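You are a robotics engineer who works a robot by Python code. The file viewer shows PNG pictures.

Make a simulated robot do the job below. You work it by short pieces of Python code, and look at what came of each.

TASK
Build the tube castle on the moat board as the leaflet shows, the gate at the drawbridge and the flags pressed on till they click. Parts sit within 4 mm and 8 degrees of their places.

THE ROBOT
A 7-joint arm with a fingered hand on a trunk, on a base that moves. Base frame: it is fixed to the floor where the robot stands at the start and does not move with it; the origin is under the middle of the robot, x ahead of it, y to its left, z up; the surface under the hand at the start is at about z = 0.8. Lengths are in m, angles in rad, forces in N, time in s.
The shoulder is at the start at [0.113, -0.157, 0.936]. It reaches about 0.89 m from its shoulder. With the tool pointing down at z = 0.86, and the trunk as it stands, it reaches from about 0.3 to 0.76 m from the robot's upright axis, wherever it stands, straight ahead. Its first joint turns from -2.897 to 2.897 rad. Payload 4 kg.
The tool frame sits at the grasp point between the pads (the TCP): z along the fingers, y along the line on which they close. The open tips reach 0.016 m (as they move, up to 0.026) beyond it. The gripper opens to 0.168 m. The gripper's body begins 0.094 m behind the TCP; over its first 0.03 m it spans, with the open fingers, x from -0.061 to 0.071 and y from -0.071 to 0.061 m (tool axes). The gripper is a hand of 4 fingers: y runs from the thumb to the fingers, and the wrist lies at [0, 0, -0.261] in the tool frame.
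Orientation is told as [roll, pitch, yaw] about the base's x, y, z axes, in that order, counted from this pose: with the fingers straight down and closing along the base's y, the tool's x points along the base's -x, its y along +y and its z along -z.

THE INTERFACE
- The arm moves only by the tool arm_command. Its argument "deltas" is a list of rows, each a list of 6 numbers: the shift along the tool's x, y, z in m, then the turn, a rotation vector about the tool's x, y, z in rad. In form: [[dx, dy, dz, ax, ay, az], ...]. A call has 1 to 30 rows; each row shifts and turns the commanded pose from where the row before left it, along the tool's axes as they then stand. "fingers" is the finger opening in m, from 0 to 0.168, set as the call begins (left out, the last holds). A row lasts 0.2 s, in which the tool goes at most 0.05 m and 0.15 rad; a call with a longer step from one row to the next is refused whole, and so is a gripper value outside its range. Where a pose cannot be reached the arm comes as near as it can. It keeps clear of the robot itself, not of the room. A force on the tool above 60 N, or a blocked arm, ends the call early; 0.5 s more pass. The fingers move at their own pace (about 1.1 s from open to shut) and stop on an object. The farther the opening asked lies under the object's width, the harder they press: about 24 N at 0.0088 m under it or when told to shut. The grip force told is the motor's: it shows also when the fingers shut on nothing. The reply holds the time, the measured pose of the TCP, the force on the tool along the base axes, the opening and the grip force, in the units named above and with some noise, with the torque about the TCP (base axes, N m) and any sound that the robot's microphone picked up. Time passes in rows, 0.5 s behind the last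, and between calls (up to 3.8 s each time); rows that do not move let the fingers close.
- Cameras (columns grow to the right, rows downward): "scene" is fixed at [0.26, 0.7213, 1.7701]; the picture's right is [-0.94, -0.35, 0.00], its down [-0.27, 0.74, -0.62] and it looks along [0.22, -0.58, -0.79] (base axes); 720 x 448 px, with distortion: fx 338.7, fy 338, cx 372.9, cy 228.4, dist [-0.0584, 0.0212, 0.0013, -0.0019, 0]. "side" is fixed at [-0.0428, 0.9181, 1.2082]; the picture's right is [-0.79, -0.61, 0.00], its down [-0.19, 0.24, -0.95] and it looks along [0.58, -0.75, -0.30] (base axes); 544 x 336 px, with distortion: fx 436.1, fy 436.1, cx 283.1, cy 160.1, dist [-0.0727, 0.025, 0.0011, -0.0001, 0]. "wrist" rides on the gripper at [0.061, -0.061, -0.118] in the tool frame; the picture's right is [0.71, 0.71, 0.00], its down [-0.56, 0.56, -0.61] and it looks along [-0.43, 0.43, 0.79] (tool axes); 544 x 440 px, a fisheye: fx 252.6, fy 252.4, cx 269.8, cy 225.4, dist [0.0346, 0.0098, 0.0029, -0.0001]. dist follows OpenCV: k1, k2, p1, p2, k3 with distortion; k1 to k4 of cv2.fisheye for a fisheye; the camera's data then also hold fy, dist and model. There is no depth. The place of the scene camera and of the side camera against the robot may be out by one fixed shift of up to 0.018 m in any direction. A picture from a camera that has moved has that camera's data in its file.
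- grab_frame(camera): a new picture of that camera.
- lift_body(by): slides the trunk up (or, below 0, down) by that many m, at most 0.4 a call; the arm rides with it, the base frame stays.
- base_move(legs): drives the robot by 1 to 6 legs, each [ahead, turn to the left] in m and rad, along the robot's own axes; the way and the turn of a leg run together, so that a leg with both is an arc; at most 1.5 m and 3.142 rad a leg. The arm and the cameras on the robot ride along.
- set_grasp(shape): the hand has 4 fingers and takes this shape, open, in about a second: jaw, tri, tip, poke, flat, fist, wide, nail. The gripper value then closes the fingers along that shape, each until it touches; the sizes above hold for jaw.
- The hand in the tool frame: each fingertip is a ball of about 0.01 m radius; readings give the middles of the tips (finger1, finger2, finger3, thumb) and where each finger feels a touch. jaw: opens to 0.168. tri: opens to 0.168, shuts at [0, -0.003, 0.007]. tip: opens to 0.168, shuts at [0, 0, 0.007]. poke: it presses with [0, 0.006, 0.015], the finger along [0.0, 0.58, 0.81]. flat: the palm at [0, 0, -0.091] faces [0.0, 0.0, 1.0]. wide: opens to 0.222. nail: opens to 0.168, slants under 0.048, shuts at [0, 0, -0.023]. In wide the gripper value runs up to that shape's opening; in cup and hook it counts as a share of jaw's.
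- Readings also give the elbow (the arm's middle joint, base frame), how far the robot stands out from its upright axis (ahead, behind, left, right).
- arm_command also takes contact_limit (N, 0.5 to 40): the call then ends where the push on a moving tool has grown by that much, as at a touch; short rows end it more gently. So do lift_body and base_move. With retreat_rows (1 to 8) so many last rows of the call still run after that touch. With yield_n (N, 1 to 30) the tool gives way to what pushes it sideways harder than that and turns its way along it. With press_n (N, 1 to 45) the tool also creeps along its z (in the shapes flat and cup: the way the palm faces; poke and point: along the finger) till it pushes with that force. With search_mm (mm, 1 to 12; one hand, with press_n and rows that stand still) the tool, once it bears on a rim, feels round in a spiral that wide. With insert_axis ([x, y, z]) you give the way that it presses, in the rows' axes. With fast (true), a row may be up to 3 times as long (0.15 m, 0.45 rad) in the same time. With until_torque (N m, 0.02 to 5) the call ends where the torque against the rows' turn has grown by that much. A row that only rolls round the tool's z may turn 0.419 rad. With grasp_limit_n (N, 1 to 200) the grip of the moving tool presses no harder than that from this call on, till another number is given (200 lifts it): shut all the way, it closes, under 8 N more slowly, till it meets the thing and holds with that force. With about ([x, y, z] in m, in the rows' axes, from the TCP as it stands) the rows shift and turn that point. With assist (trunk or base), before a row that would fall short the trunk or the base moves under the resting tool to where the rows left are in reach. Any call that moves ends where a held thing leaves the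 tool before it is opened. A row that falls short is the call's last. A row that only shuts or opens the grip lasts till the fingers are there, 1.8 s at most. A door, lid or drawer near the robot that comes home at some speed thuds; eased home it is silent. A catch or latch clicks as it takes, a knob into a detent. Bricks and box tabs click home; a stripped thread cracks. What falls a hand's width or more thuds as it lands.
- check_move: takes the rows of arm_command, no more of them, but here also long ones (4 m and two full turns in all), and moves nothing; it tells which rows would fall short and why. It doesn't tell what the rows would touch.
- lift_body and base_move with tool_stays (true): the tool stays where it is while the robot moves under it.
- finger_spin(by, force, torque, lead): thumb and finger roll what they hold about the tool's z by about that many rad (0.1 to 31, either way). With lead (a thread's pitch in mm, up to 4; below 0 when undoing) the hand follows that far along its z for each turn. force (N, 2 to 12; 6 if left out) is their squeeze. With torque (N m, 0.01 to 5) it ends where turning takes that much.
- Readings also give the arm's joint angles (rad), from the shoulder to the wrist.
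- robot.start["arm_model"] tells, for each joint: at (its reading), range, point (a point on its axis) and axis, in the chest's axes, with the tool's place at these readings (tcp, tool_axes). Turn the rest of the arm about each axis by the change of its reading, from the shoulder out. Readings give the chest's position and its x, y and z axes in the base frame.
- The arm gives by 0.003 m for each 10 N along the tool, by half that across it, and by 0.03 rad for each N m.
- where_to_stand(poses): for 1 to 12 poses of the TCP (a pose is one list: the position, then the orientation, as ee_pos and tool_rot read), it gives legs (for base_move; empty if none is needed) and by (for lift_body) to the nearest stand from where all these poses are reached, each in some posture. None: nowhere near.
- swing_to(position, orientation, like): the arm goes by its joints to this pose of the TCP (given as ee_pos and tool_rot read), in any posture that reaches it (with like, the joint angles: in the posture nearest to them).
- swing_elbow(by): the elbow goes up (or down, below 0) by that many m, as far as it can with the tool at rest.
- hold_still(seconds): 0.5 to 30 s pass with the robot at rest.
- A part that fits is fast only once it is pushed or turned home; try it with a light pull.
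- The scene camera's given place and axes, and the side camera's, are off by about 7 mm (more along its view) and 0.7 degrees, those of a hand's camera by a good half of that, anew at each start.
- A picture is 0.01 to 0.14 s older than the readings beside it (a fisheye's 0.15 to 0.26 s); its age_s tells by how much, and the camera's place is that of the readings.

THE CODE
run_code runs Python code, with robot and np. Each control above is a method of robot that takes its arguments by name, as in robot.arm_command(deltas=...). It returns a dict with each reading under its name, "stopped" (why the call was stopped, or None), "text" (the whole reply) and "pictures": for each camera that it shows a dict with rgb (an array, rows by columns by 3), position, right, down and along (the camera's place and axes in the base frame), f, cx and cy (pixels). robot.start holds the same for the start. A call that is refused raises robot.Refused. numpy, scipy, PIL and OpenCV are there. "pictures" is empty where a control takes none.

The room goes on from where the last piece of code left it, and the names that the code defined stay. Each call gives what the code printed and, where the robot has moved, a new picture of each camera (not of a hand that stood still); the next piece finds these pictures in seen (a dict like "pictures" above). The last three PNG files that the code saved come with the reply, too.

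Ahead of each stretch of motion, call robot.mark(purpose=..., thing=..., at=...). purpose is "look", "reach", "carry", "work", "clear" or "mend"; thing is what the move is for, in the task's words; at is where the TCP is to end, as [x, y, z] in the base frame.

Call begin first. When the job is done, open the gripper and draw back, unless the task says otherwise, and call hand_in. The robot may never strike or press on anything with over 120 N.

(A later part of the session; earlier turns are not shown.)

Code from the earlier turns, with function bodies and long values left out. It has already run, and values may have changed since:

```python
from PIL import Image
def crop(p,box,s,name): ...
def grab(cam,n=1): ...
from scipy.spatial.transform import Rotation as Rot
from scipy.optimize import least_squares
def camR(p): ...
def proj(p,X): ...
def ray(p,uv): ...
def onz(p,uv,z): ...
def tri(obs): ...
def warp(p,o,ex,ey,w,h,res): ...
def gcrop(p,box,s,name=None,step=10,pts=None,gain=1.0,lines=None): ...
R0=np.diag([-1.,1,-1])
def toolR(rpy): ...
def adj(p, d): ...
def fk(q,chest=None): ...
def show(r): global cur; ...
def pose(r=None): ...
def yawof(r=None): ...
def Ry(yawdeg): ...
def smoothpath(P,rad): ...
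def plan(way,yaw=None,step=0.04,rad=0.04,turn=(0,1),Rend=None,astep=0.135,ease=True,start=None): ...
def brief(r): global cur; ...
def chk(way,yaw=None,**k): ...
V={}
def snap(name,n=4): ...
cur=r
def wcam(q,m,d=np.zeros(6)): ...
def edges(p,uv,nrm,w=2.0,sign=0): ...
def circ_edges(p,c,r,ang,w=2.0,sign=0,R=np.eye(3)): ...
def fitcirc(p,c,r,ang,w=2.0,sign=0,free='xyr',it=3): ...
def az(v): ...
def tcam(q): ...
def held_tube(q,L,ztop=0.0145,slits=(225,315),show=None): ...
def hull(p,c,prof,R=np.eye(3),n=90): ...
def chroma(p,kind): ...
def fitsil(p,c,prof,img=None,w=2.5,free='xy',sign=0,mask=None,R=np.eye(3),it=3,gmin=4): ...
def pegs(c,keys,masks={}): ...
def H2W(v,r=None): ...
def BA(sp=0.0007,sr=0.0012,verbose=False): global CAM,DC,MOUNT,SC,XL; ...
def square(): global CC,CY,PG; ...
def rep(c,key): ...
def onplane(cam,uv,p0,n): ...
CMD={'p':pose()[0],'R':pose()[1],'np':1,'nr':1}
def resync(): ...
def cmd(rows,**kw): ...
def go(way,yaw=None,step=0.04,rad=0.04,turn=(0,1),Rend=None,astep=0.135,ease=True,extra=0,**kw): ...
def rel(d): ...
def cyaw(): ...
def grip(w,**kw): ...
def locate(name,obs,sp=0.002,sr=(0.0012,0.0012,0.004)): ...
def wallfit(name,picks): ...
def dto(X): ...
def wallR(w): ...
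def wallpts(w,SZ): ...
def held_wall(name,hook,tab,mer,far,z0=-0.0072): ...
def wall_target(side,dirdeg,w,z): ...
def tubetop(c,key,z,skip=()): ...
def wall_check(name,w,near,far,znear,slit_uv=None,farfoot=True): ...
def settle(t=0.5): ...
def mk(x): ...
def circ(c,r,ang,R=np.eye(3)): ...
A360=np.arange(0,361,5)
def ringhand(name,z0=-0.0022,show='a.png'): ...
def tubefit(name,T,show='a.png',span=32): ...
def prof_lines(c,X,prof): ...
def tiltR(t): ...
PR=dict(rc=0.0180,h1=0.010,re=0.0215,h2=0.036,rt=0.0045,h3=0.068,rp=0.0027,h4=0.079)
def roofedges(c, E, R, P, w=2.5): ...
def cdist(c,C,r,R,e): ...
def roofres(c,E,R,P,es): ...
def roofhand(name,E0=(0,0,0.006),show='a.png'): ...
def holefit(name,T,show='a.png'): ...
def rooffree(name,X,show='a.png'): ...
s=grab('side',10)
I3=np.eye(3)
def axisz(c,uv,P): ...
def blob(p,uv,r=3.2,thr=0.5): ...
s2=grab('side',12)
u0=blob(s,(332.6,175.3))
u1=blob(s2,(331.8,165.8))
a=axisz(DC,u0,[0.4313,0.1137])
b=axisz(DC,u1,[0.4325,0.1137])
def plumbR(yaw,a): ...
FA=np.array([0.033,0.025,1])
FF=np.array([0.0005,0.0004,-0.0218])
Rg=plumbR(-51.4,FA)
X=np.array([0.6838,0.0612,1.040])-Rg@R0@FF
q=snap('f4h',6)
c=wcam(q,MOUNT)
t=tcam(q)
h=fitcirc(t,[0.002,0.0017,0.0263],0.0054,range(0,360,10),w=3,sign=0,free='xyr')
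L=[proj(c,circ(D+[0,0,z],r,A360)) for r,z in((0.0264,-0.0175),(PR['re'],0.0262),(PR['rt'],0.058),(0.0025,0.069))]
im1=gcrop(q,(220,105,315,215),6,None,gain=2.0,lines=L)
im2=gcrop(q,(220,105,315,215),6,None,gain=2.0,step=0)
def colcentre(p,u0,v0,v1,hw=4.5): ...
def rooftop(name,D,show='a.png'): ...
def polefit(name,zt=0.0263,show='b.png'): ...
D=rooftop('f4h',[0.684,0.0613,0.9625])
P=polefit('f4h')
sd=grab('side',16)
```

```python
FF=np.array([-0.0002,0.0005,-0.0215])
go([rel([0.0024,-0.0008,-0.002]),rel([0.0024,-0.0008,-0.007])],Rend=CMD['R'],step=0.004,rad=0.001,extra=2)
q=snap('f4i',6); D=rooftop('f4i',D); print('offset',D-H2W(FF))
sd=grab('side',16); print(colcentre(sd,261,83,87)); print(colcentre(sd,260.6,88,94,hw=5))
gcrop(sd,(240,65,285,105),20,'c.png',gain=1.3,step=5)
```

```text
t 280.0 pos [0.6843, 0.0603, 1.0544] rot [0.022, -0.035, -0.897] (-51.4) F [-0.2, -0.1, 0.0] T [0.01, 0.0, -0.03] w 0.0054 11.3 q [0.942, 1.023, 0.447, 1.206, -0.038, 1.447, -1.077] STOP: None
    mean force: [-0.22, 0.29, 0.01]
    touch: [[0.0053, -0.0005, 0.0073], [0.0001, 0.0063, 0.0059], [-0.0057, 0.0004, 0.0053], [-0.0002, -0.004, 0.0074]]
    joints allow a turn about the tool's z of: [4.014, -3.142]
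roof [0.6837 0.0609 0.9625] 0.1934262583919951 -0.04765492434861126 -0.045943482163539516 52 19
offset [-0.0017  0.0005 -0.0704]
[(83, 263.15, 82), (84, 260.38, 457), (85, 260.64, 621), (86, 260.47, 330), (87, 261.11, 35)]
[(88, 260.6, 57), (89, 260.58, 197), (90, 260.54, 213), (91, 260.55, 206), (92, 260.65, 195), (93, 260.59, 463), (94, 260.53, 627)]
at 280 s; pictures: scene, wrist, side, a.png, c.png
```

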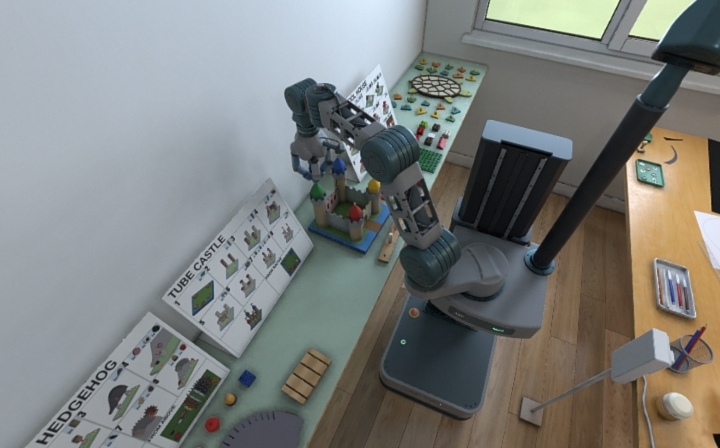

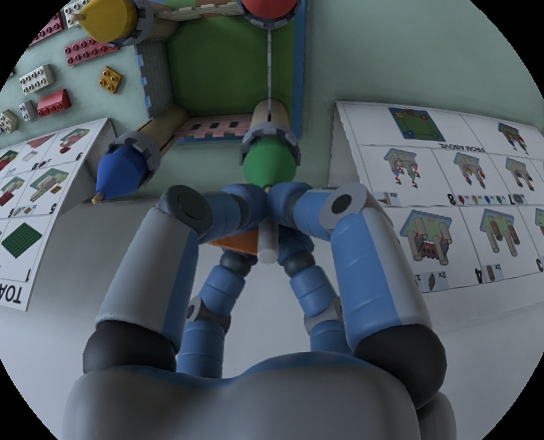

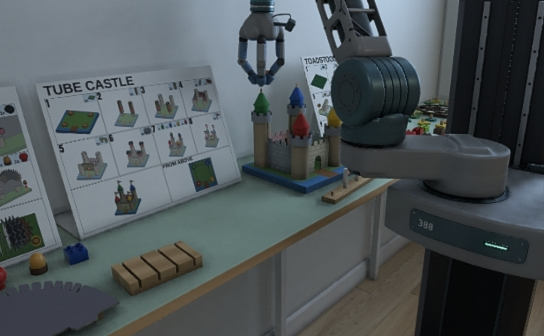

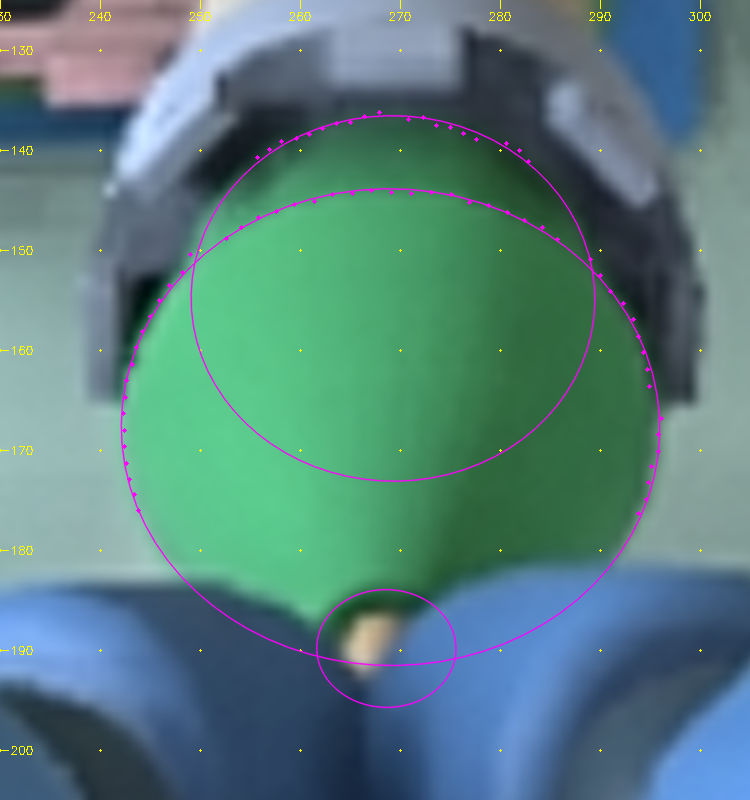

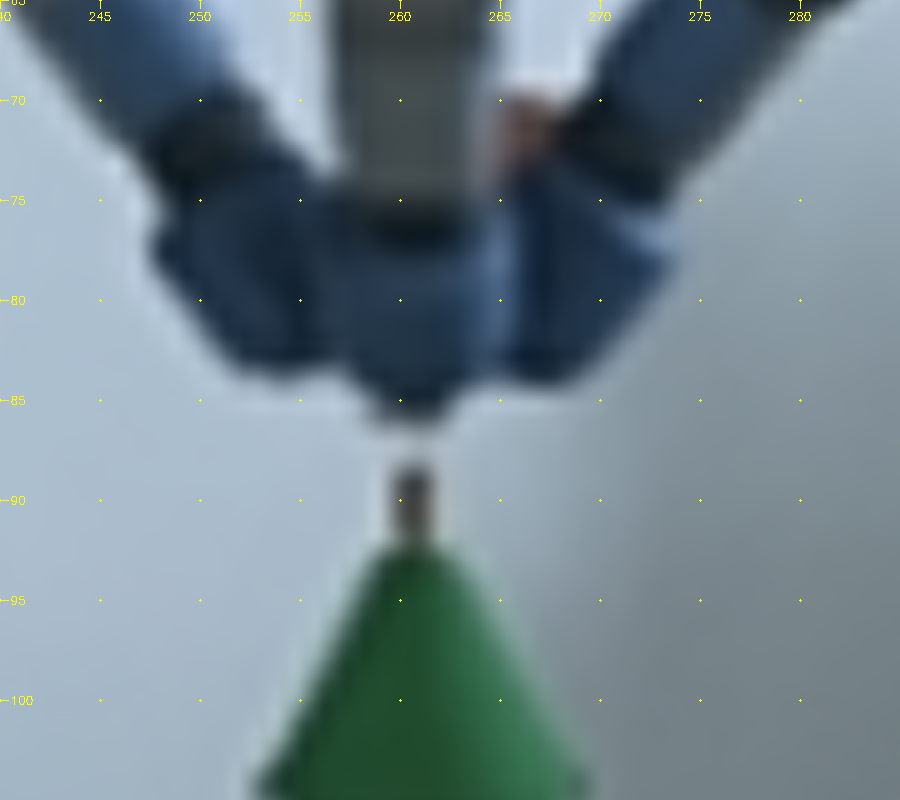

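```python
robot.mark(purpose='work',thing='flag',at=[0.684,0.0606,1.039])
go([rel([-0.0005,0.0003,-0.002]),rel([-0.0005,0.0003,-0.018])],Rend=CMD['R'],step=0.003,rad=0.001,contact_limit=3)
print('foot',H2W(FF))
sd=grab('side',10); gcrop(sd,(240,65,285,125),15,'c.png',gain=1.3,step=5)
```

```text
t 282.3 pos [0.6837, 0.0612, 1.039] rot [0.022, -0.035, -0.897] (-51.4) F [0.1, 0.0, 1.6] T [0.02, 0.02, 0.04] w 0.0054 13.7 q [0.925, 1.042, 0.457, 1.244, -0.028, 1.4, -1.089] STOP: stopped in row 8: the force on the tool changed by as much as was asked; the commanded pose now lies on the row's line, as far along as the tool got
    touch: [[0.0055, -0.0004, 0.0071], [-0.0003, 0.006, 0.0058], [-0.0056, -0.0001, 0.0059], [0.0001, -0.0045, 0.0068]]
    joints allow a turn about the tool's z of: [4.014, -1.92]
    heard: snap
    stopped in row 8: the force on the tool changed by as much as was asked; the commanded pose now lies on the row's line, as far along as the tool got
foot [0.6848 0.0614 1.0175]
at 282 s; pictures: scene, wrist, side, c.png
```

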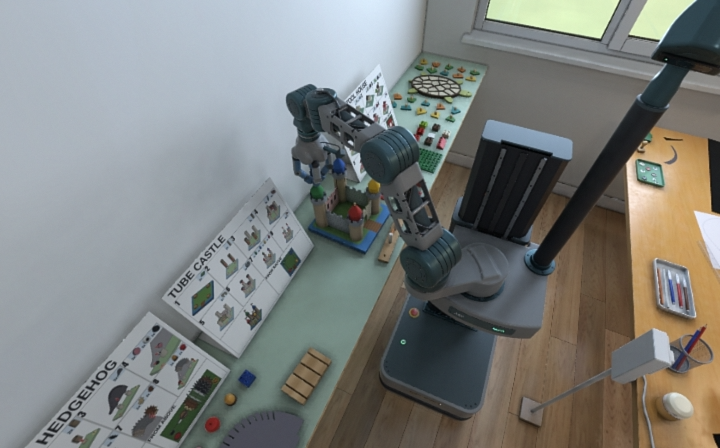

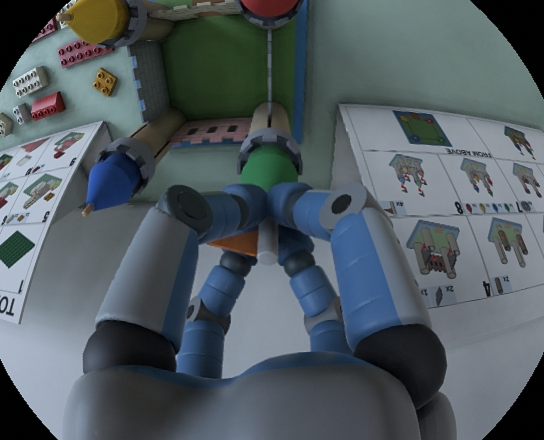

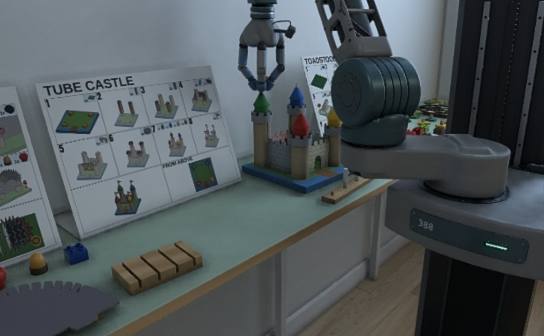

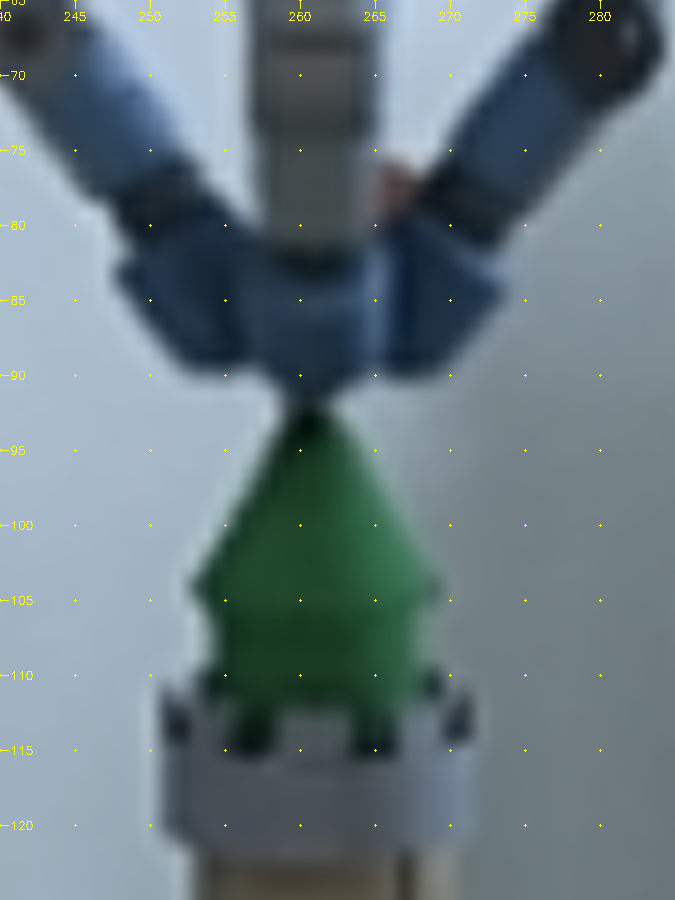

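```python
sd0=grab('side',12); q0=snap('f4j',5)
go([rel([0,0,0.004])],Rend=CMD['R'],step=0.003,contact_limit=3,extra=2)
sd1=grab('side',12); q1=snap('f4k',5)
Image.fromarray(np.hstack([gcrop(x,(243,75,280,125),14,None,gain=1.3,step=5) for x in(sd0,sd1)])).save('c.png')
Image.fromarray(np.hstack([gcrop(x,(230,120,305,200),7,None,gain=1.8,step=10) for x in(q0,q1)])).save('a.png')
```

```text
t 283.8 pos [0.6838, 0.0619, 1.0422] rot [0.022, -0.035, -0.897] (-51.4) F [-0.3, 0.1, -0.1] T [0.02, 0.03, -0.02] w 0.0064 11.2 q [0.927, 1.038, 0.452, 1.239, -0.03, 1.408, -1.086] STOP: None
    mean force: [-0.19, -0.31, 0.14]
    touch: [[0.0055, 0.0002, 0.0071], [0.0006, 0.0062, 0.0064], [-0.0049, 0.0001, 0.0055], [0.0002, -0.0054, 0.0064]]
    joints allow a turn about the tool's z of: [4.014, -1.92]
at 284 s; pictures: scene, wrist, side, c.png, a.png
```

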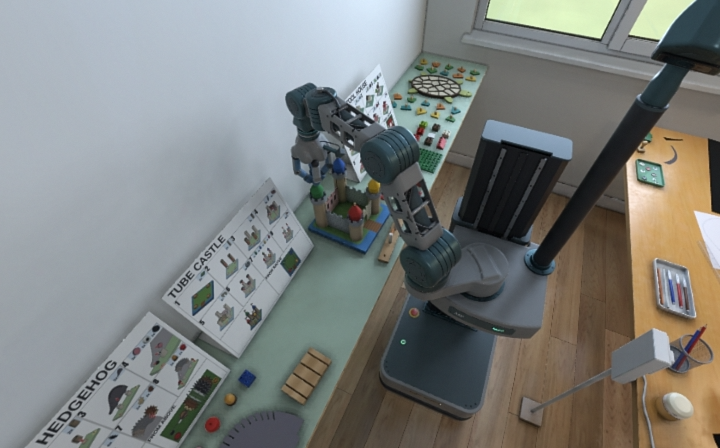

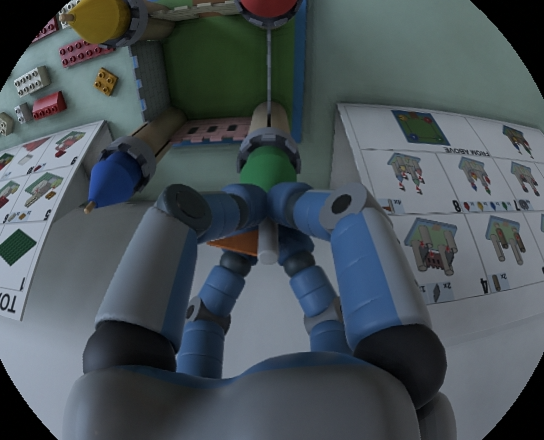

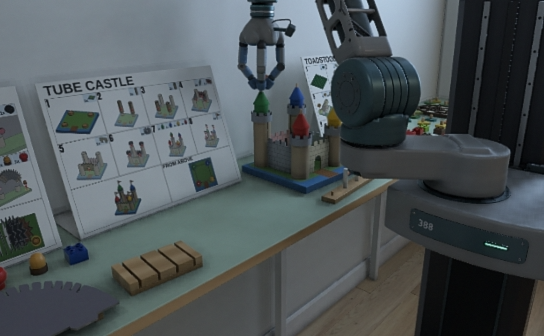

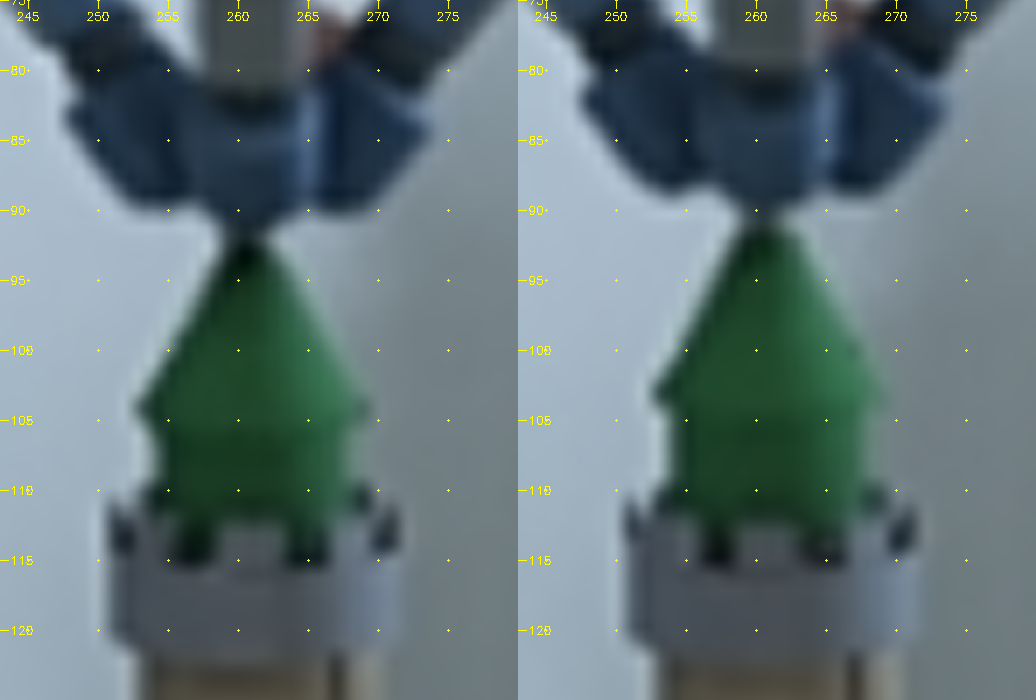

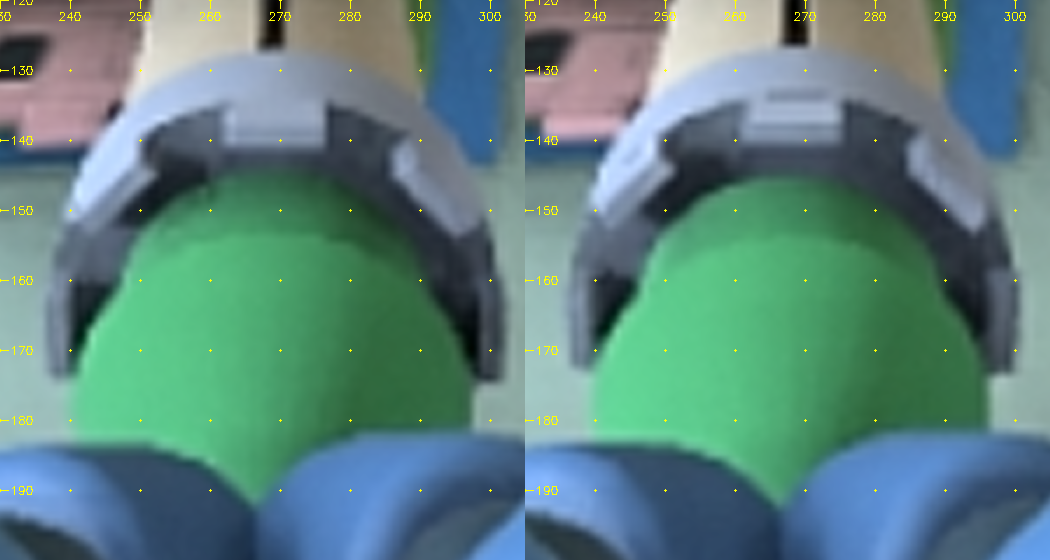

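```python
go([rel([0,-0.0003,-0.0042])],Rend=CMD['R'],step=0.003,contact_limit=2.5)
robot.mark(purpose='clear',thing='flag',at=[0.684,0.061,1.105])
grip(0.04)
q=snap('f4l',4)
sd=grab('side',10); gcrop(sd,(235,55,290,125),12,'c.png',gain=1.3,step=5)
gcrop(q,(190,115,325,280),6,'a.png',gain=1.6)
```

```text
t 285.0 pos [0.6846, 0.061, 1.0399] rot [0.022, -0.035, -0.897] (-51.4) F [-0.7, -0.2, 0.1] T [0.0, 0.02, 0.03] w 0.0062 11.2 q [0.925, 1.044, 0.457, 1.244, -0.03, 1.398, -1.089] STOP: None
    touch: [[0.0063, 0.0004, 0.0072], [-0.0003, 0.0064, 0.0061], [-0.0049, -0.0002, 0.0056], [0.0011, -0.0047, 0.0061]]
    joints allow a turn about the tool's z of: [4.014, -1.92]
t 286.1 pos [0.6847, 0.0609, 1.0397] rot [0.022, -0.035, -0.897] (-51.4) F [-0.1, -0.3, 0.2] T [0.0, 0.02, -0.01] w 0.0405 0.1 q [0.925, 1.044, 0.457, 1.244, -0.028, 1.398, -1.089] STOP: None
    mean force: [-0.18, 0.24, 0.64]
    joints allow a turn about the tool's z of: [4.014, -1.92]
at 286 s; pictures: scene, wrist, side, c.png, a.png
```

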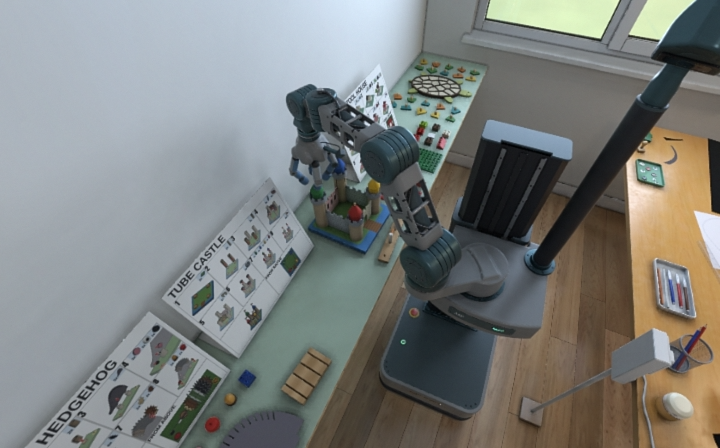

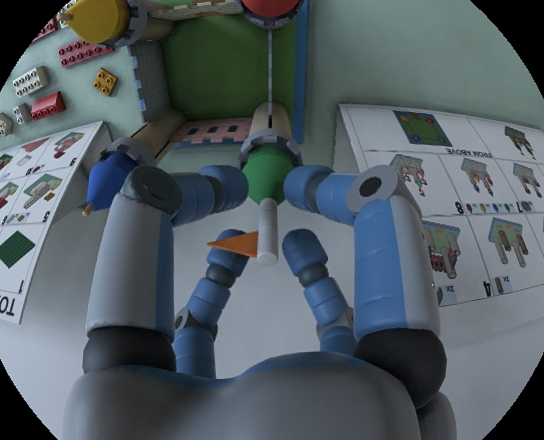

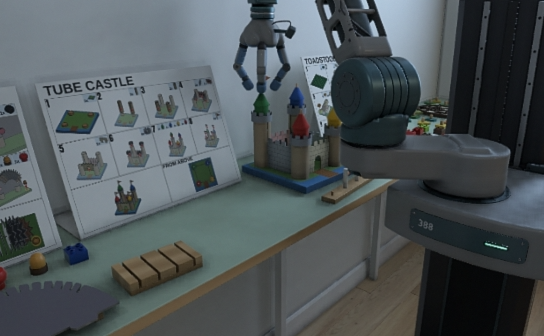

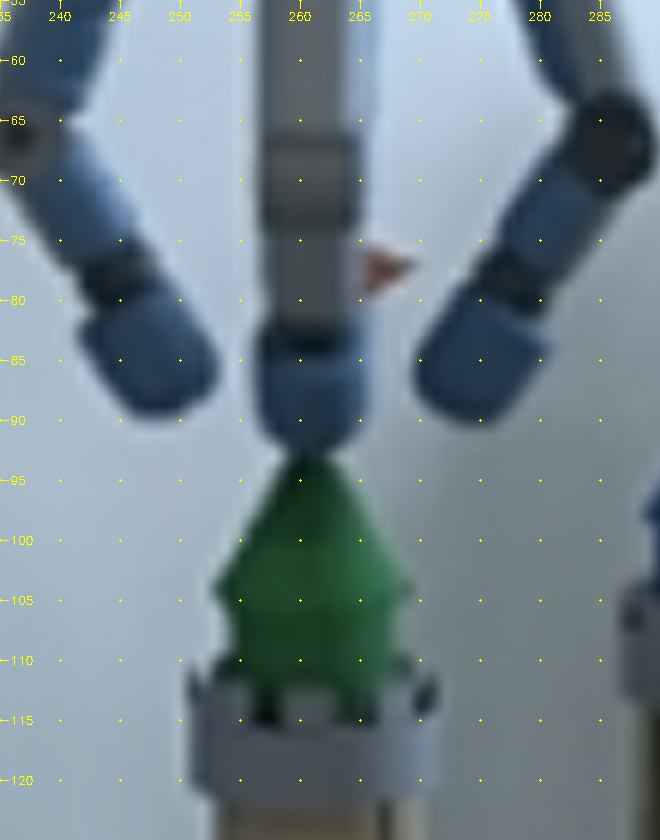

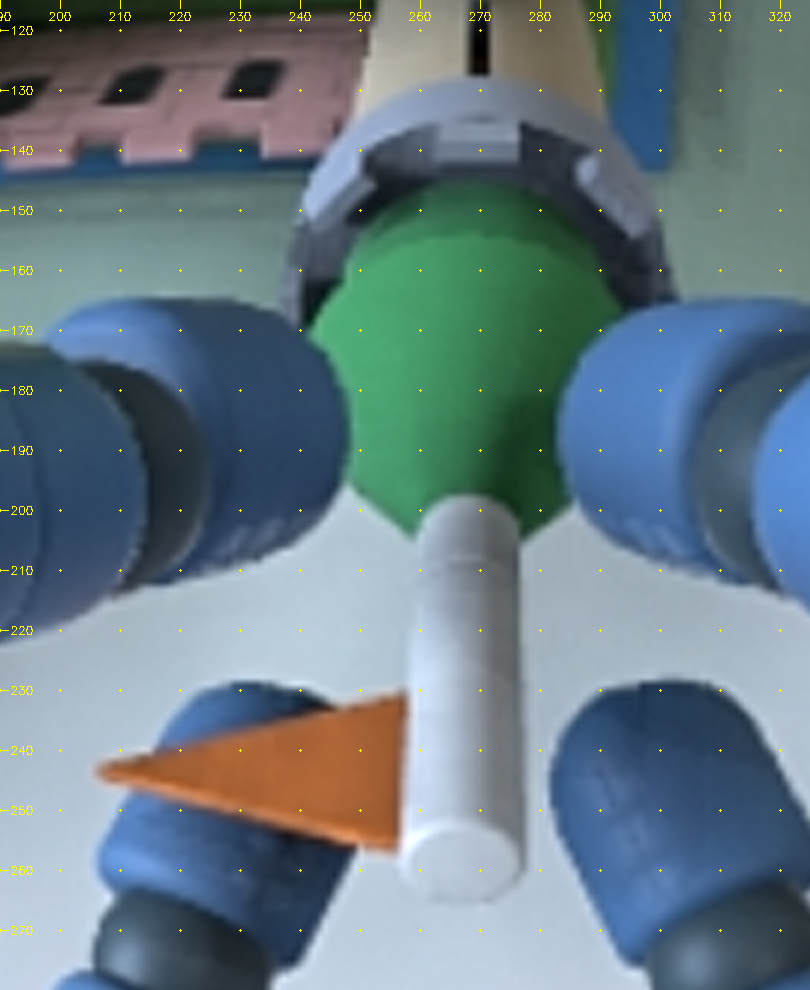

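```python
robot.mark(purpose='reach',thing='flag',at=[0.4328,0.0535,0.8375])
go([rel([0,0,0.07]),[0.445,0.054,1.06],[0.4328,0.0532,0.97],[0.4328,0.0532,0.885]],-46.0,step=0.042,rad=0.022,turn=(0.2,0.7),extra=2)
def flagfree(name,X,show='a.png'):
    q=V[name]; c=wcam(q,MOUNT)
    h=fitcirc(c,[X[0],X[1],0.863],0.0054,range(0,360,10),w=4,sign=0,free='xy'); P=h[0]; print('top',h[:3],'offset',P-q['tcp'])
    uv=proj(c,P[None])[0]
    if show: gcrop(q,(200,int(uv[1])-75,310,int(uv[1])+25),8,show,gain=1.7,pts=h[3],lines=[proj(c,circ([P[0],P[1],z],0.0054,A360)) for z in(0.8145,0.863)])
    return P
snap('f3a',5); P=flagfree('f3a',[0.4328,0.0535])
gcrop(grab('side',8),(240,55,345,190),7,'c.png',gain=1.5)
```

```text
t 289.2 pos [0.4343, 0.0524, 0.8843] rot [0.005, 0.002, -0.804] (-46.1) F [0.1, 0.7, -0.5] T [-0.01, 0.0, -0.01] w 0.0403 0.1 q [0.742, 1.688, 0.117, 2.309, -0.003, 0.717, -1.67] STOP: None
    mean force: [-0.02, -0.23, -0.69]
    joints allow a turn about the tool's z of: [4.538, -1.396]
top (array([0.4338, 0.0528, 0.863 ]), 0.0054, 0.19464103552701162) offset [-0.0005  0.0004 -0.0213]
at 289 s; pictures: scene, wrist, side, a.png, c.png
```

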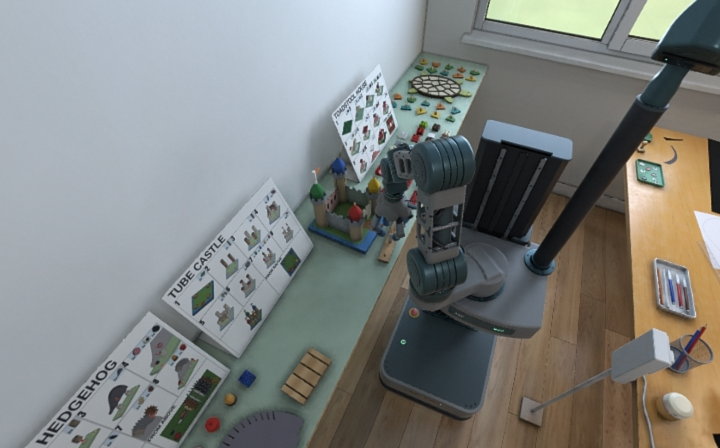

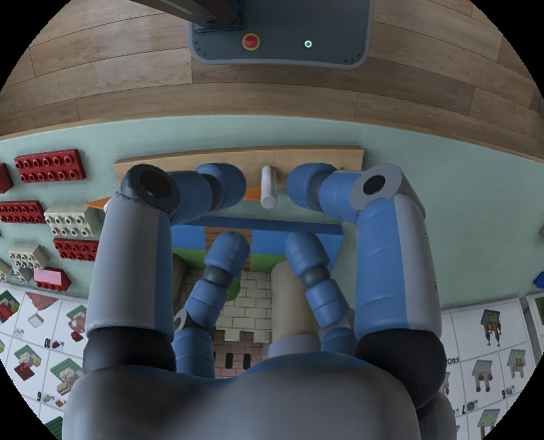

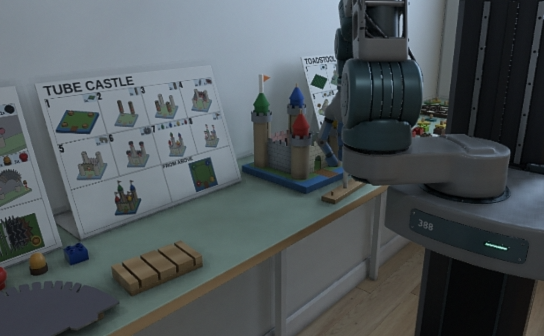

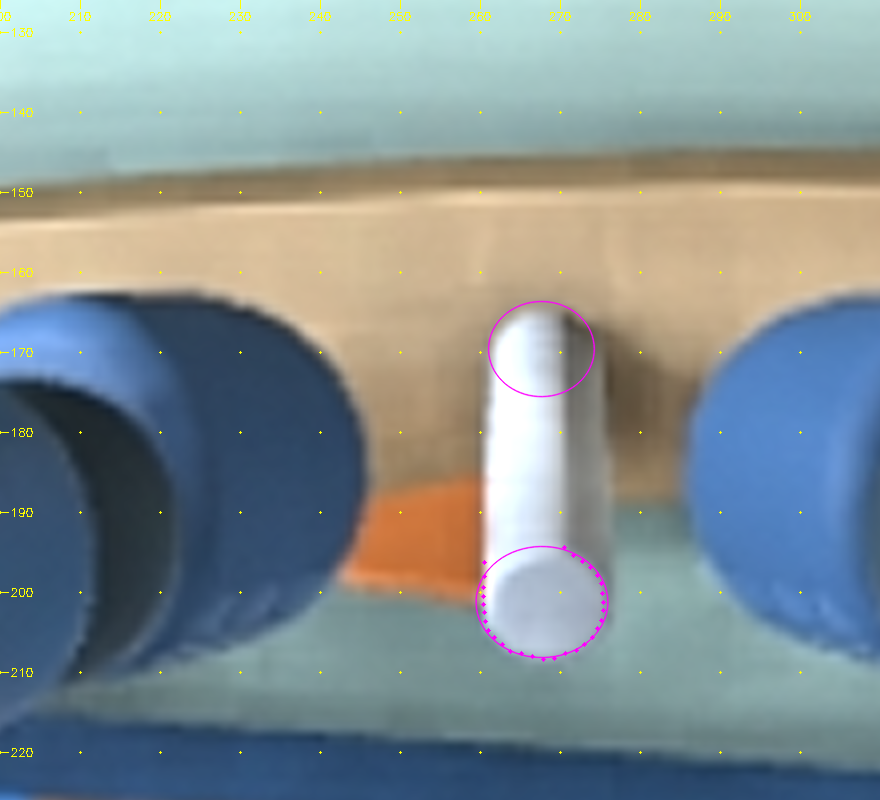

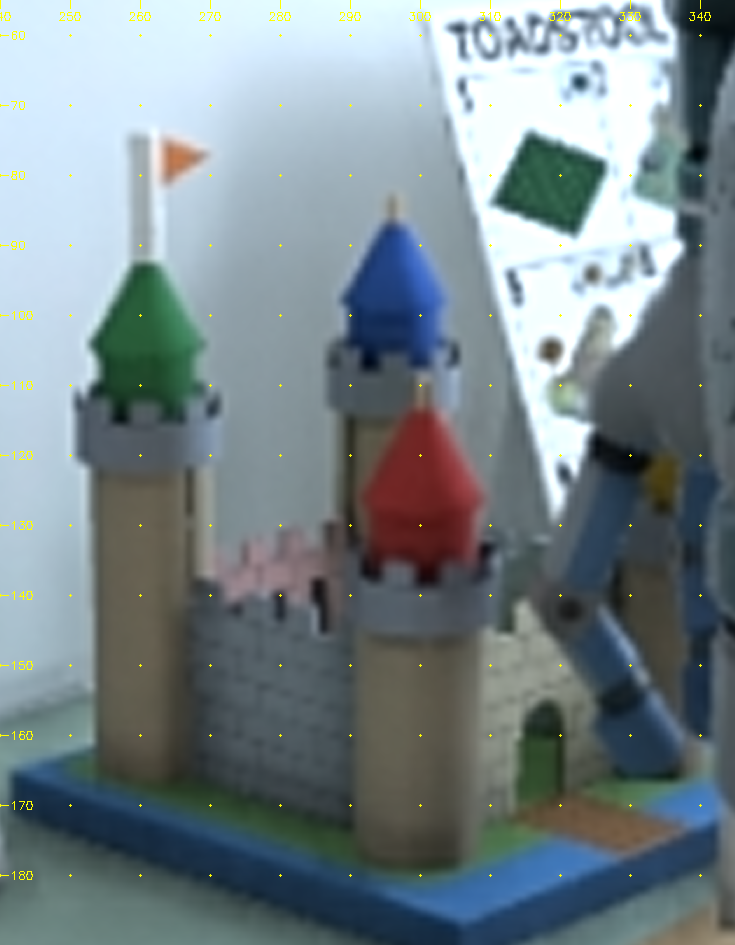

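```python
go([rel(dto([P[0],P[1],0.8375]))],-46.0,step=0.016,extra=2)
snap('f3b',5); P=flagfree('f3b',P)
```

```text
t 290.5 pos [0.4319, 0.0531, 0.8381] rot [0.003, 0.0, -0.805] (-46.1) F [-0.5, -0.4, 0.4] T [0.01, -0.03, 0.01] w 0.0403 0.1 q [0.747, 1.684, 0.258, 2.347, -0.003, 0.538, -1.672] STOP: None
    mean force: [0.28, -0.36, -0.22]
    joints allow a turn about the tool's z of: [4.538, -1.396]
top (array([0.4341, 0.0529, 0.863 ]), 0.0054, 0.13870732797368604) offset [ 0.0022 -0.0002  0.0249]
at 291 s; pictures: scene, wrist, side, a.png
```

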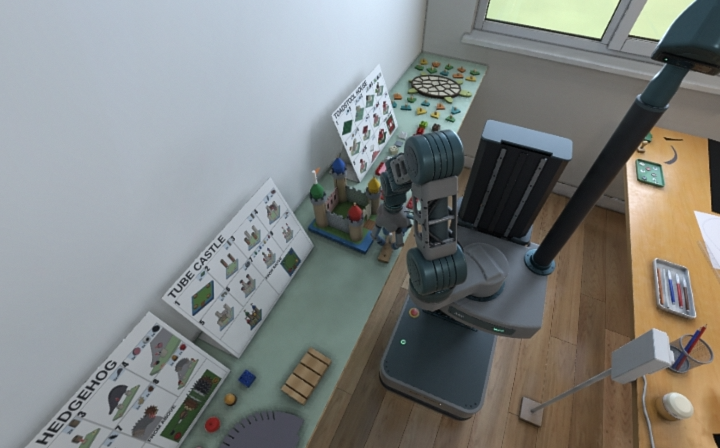

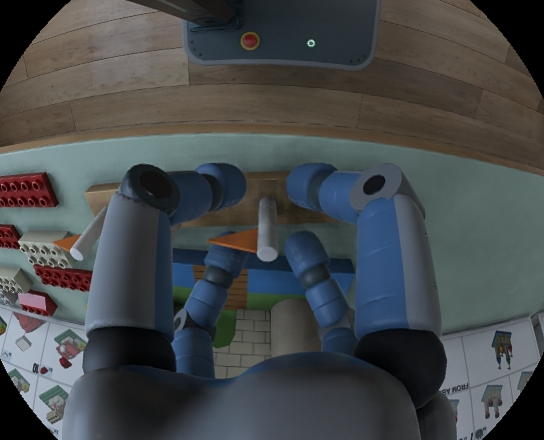

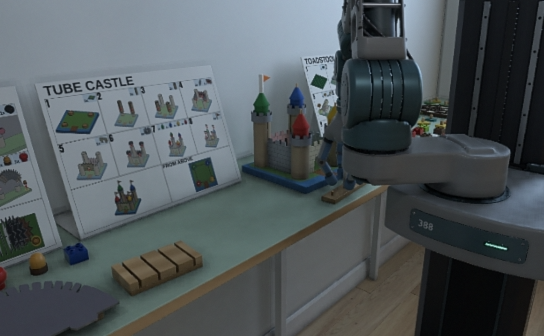

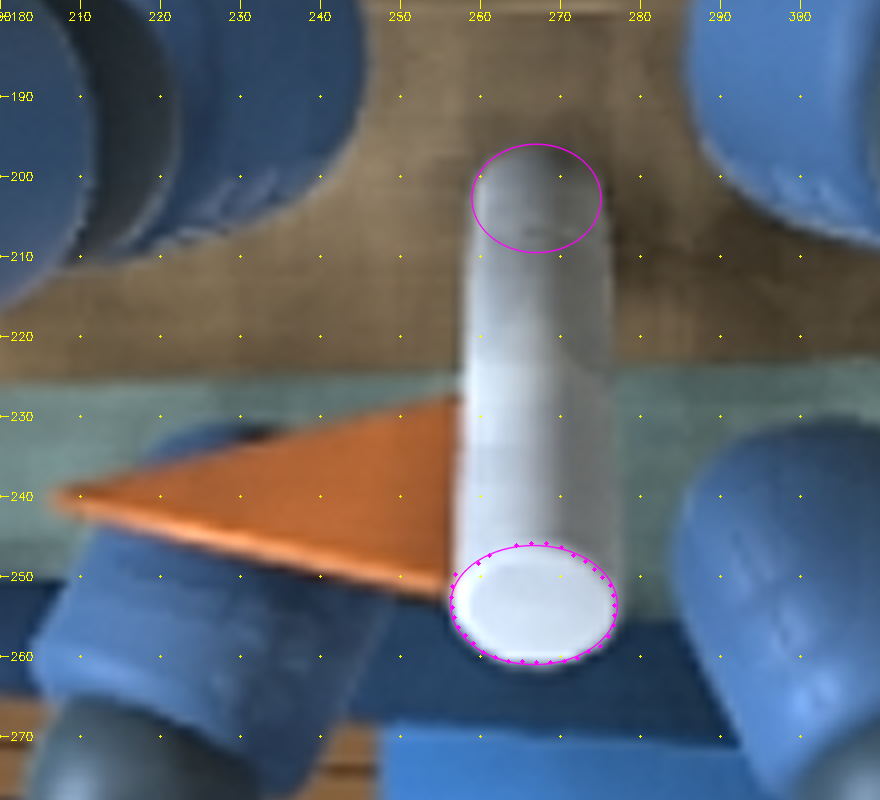

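```python
t=tcam(V['f3b']); zg=pose()[0][2]; ZTOP,ZFOOT=0.8645,0.8165
S0=fitcirc(t,[0.0005,0.0005,ZTOP-zg],0.0053,range(0,360,10),w=3,sign=0,free='xyr')[0]; print('standing',S0)
grip(0.0,grasp_limit_n=16)
assert 'touch' in cur['text']
robot.mark(purpose='carry',thing='flag',at=[0.670,-0.0735,1.04])
go([rel([0,0,0.02]),rel([0,0,0.06])],Rend=CMD['R'],step=0.014,extra=2)
q=snap('f3c',6); P=polefit('f3c',zt=ZTOP-zg+0.0003)
print(cur['fingertips'])
gcrop(grab('side',10),(300,120,370,210),10,'c.png',gain=1.8,step=5)
```

```text
standing [0.0006 0.0005 0.0264]
t 292.5 pos [0.4319, 0.0532, 0.8382] rot [0.003, 0.0, -0.805] (-46.1) F [-1.2, -0.2, -0.5] T [0.01, 0.0, -0.01] w 0.0052 11.2 q [0.747, 1.686, 0.257, 2.347, -0.003, 0.538, -1.672] STOP: None
    mean force: [0.1, -0.18, 0.26]
    touch: [[0.0053, 0.0007, 0.0067], [0.0003, 0.0069, 0.0057], [-0.0055, 0.0017, 0.0059], [0.0006, -0.004, 0.0069]]
    joints allow a turn about the tool's z of: [4.538, -1.396]
t 294.2 pos [0.4334, 0.0544, 0.8985] rot [0.003, 0.0, -0.805] (-46.1) F [1.3, -0.6, 1.2] T [-0.03, -0.05, 0.01] w 0.0051 15.6 q [0.738, 1.693, 0.073, 2.302, -0.003, 0.766, -1.67] STOP: None
    mean force: [-0.07, 0.31, -0.32]
    touch: [[0.0042, 0.0005, 0.0069], [-0.0005, 0.0076, 0.0053], [-0.0059, 0.0005, 0.0072], [-0.0009, -0.0044, 0.0062]]
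    joints allow a turn about the tool's z of: [4.538, -1.396]
top (array([0.0007, 0.0015, 0.0267]), np.float64(0.0052370202900563715), 0.0641633333998623)
[[226.     258.3    277.9      0.0033   0.63  ]
 [229.     258.1    277.9      0.0061   0.57  ]
 [232.     258.2    277.8      0.0088   0.58  ]
 [235.     258.     277.9      0.0114   0.56  ]
 [238.     258.1    278.2      0.014    0.67  ]
 [241.     258.1    279.       0.0165   0.89  ]
 [244.     258.1    279.6      0.0189   1.05  ]
 [247.     258.     279.       0.0212   0.87  ]]
[[0.0113, -0.0001, 0.0074], [-0.0003, 0.014, 0.0066], [-0.0123, -0.0004, 0.0062], [0.0007, -0.0097, 0.0063]]
at 294 s; pictures: scene, wrist, side, b.png, c.png
```

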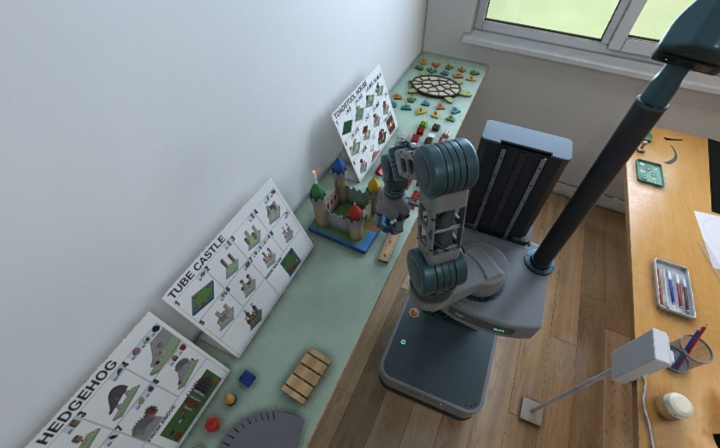

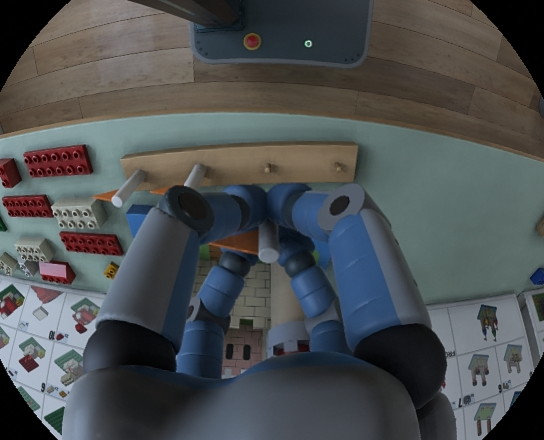

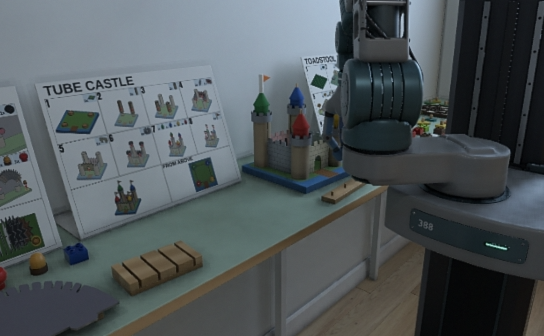

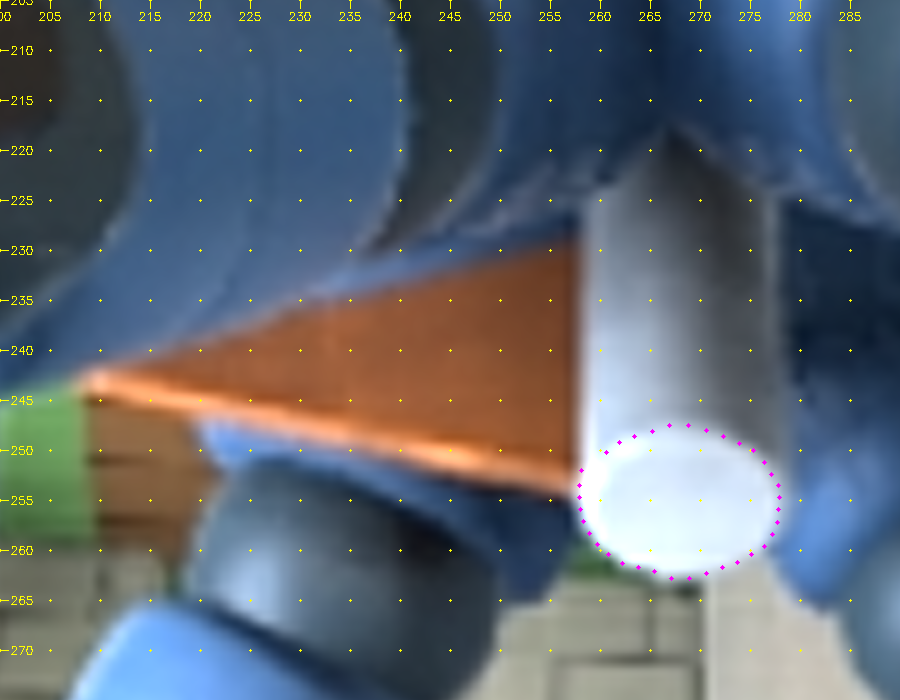

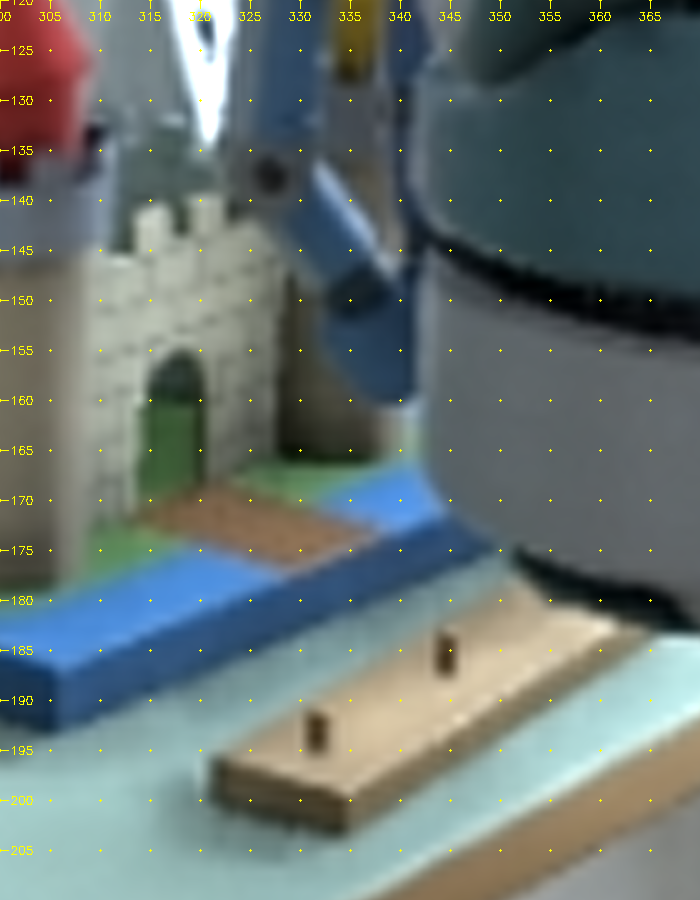

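```python
FF=np.array([0.0006,0.0014,-0.0215]); Rg=Ry(-50.8)
X=np.array([0.670,-0.0735,1.037])-Rg@R0@FF; print(X)
go([[0.435,0.053,1.025],[0.56,-0.015,1.075],[X[0],X[1],1.098],X],-50.8,step=0.04,rad=0.022,turn=(0.2,0.8),extra=2)
q=snap('f3h',6); D=rooftop('f3h',[0.670,-0.0735,0.9615]); P=polefit('f3h',zt=ZTOP-zg+0.0003,show=None); print('offset',D-H2W(FF),'foot',H2W(FF))
sd=grab('side',16); print(colcentre(sd,296,76,81)); print(colcentre(sd,296,82,90,hw=5))
gcrop(sd,(275,60,320,100),20,'c.png',gain=1.3,step=5)
```

```text
[ 0.6685 -0.0739  1.0585]
t 297.5 pos [0.6689, -0.0727, 1.0572] rot [0.002, 0.002, -0.888] (-50.9) F [0.5, 0.2, 1.4] T [-0.02, 0.04, -0.01] w 0.0053 16.0 q [1.356, 0.791, 0.503, 1.117, -0.033, 1.524, -1.271] STOP: None
    mean force: [-0.04, 0.25, -0.59]
    touch: [[0.0046, 0.0013, 0.0052], [0.0003, 0.0072, 0.0055], [-0.0058, 0.0008, 0.0061], [-0.0005, -0.0032, 0.0051]]
    joints allow a turn about the tool's z of: [5.236, -1.745]
roof [ 0.6692 -0.0734  0.9615] 0.12790091566082562 0.0955987949487961 -0.04765329223409966 51 11
top (array([0.0011, 0.0026, 0.0267]), np.float64(0.005465155724344379), 0.1486779085853821)
[[226.     259.2    277.7      0.0026   0.83  ]
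 [229.     259.2    277.8      0.0054   0.86  ]
 [232.     259.3    278.       0.0082   0.95  ]
 [235.     259.2    279.2      0.0108   1.25  ]
 [238.     259.3    279.2      0.0134   1.28  ]
 [241.     259.3    279.3      0.0159   1.3   ]
 [244.     259.3    279.7      0.0183   1.4   ]
 [247.     259.2    279.5      0.0207   1.32  ]]
offset [-0.0012 -0.0012 -0.0742] foot [ 0.6704 -0.0722  1.0357]
[(76, 296.29, 63), (77, 295.93, 111), (78, 296.59, 399), (79, 295.93, 266), (80, 295.6, 145), (81, 295.72, 58)]
[(82, 296.17, 27), (83, 296.43, 39), (84, 295.98, 56), (85, 295.93, 59), (86, 295.86, 59), (87, 295.87, 154), (88, 295.94, 304), (89, 295.89, 364), (90, 295.68, 441)]
at 298 s; pictures: scene, wrist, side, a.png, c.png
```

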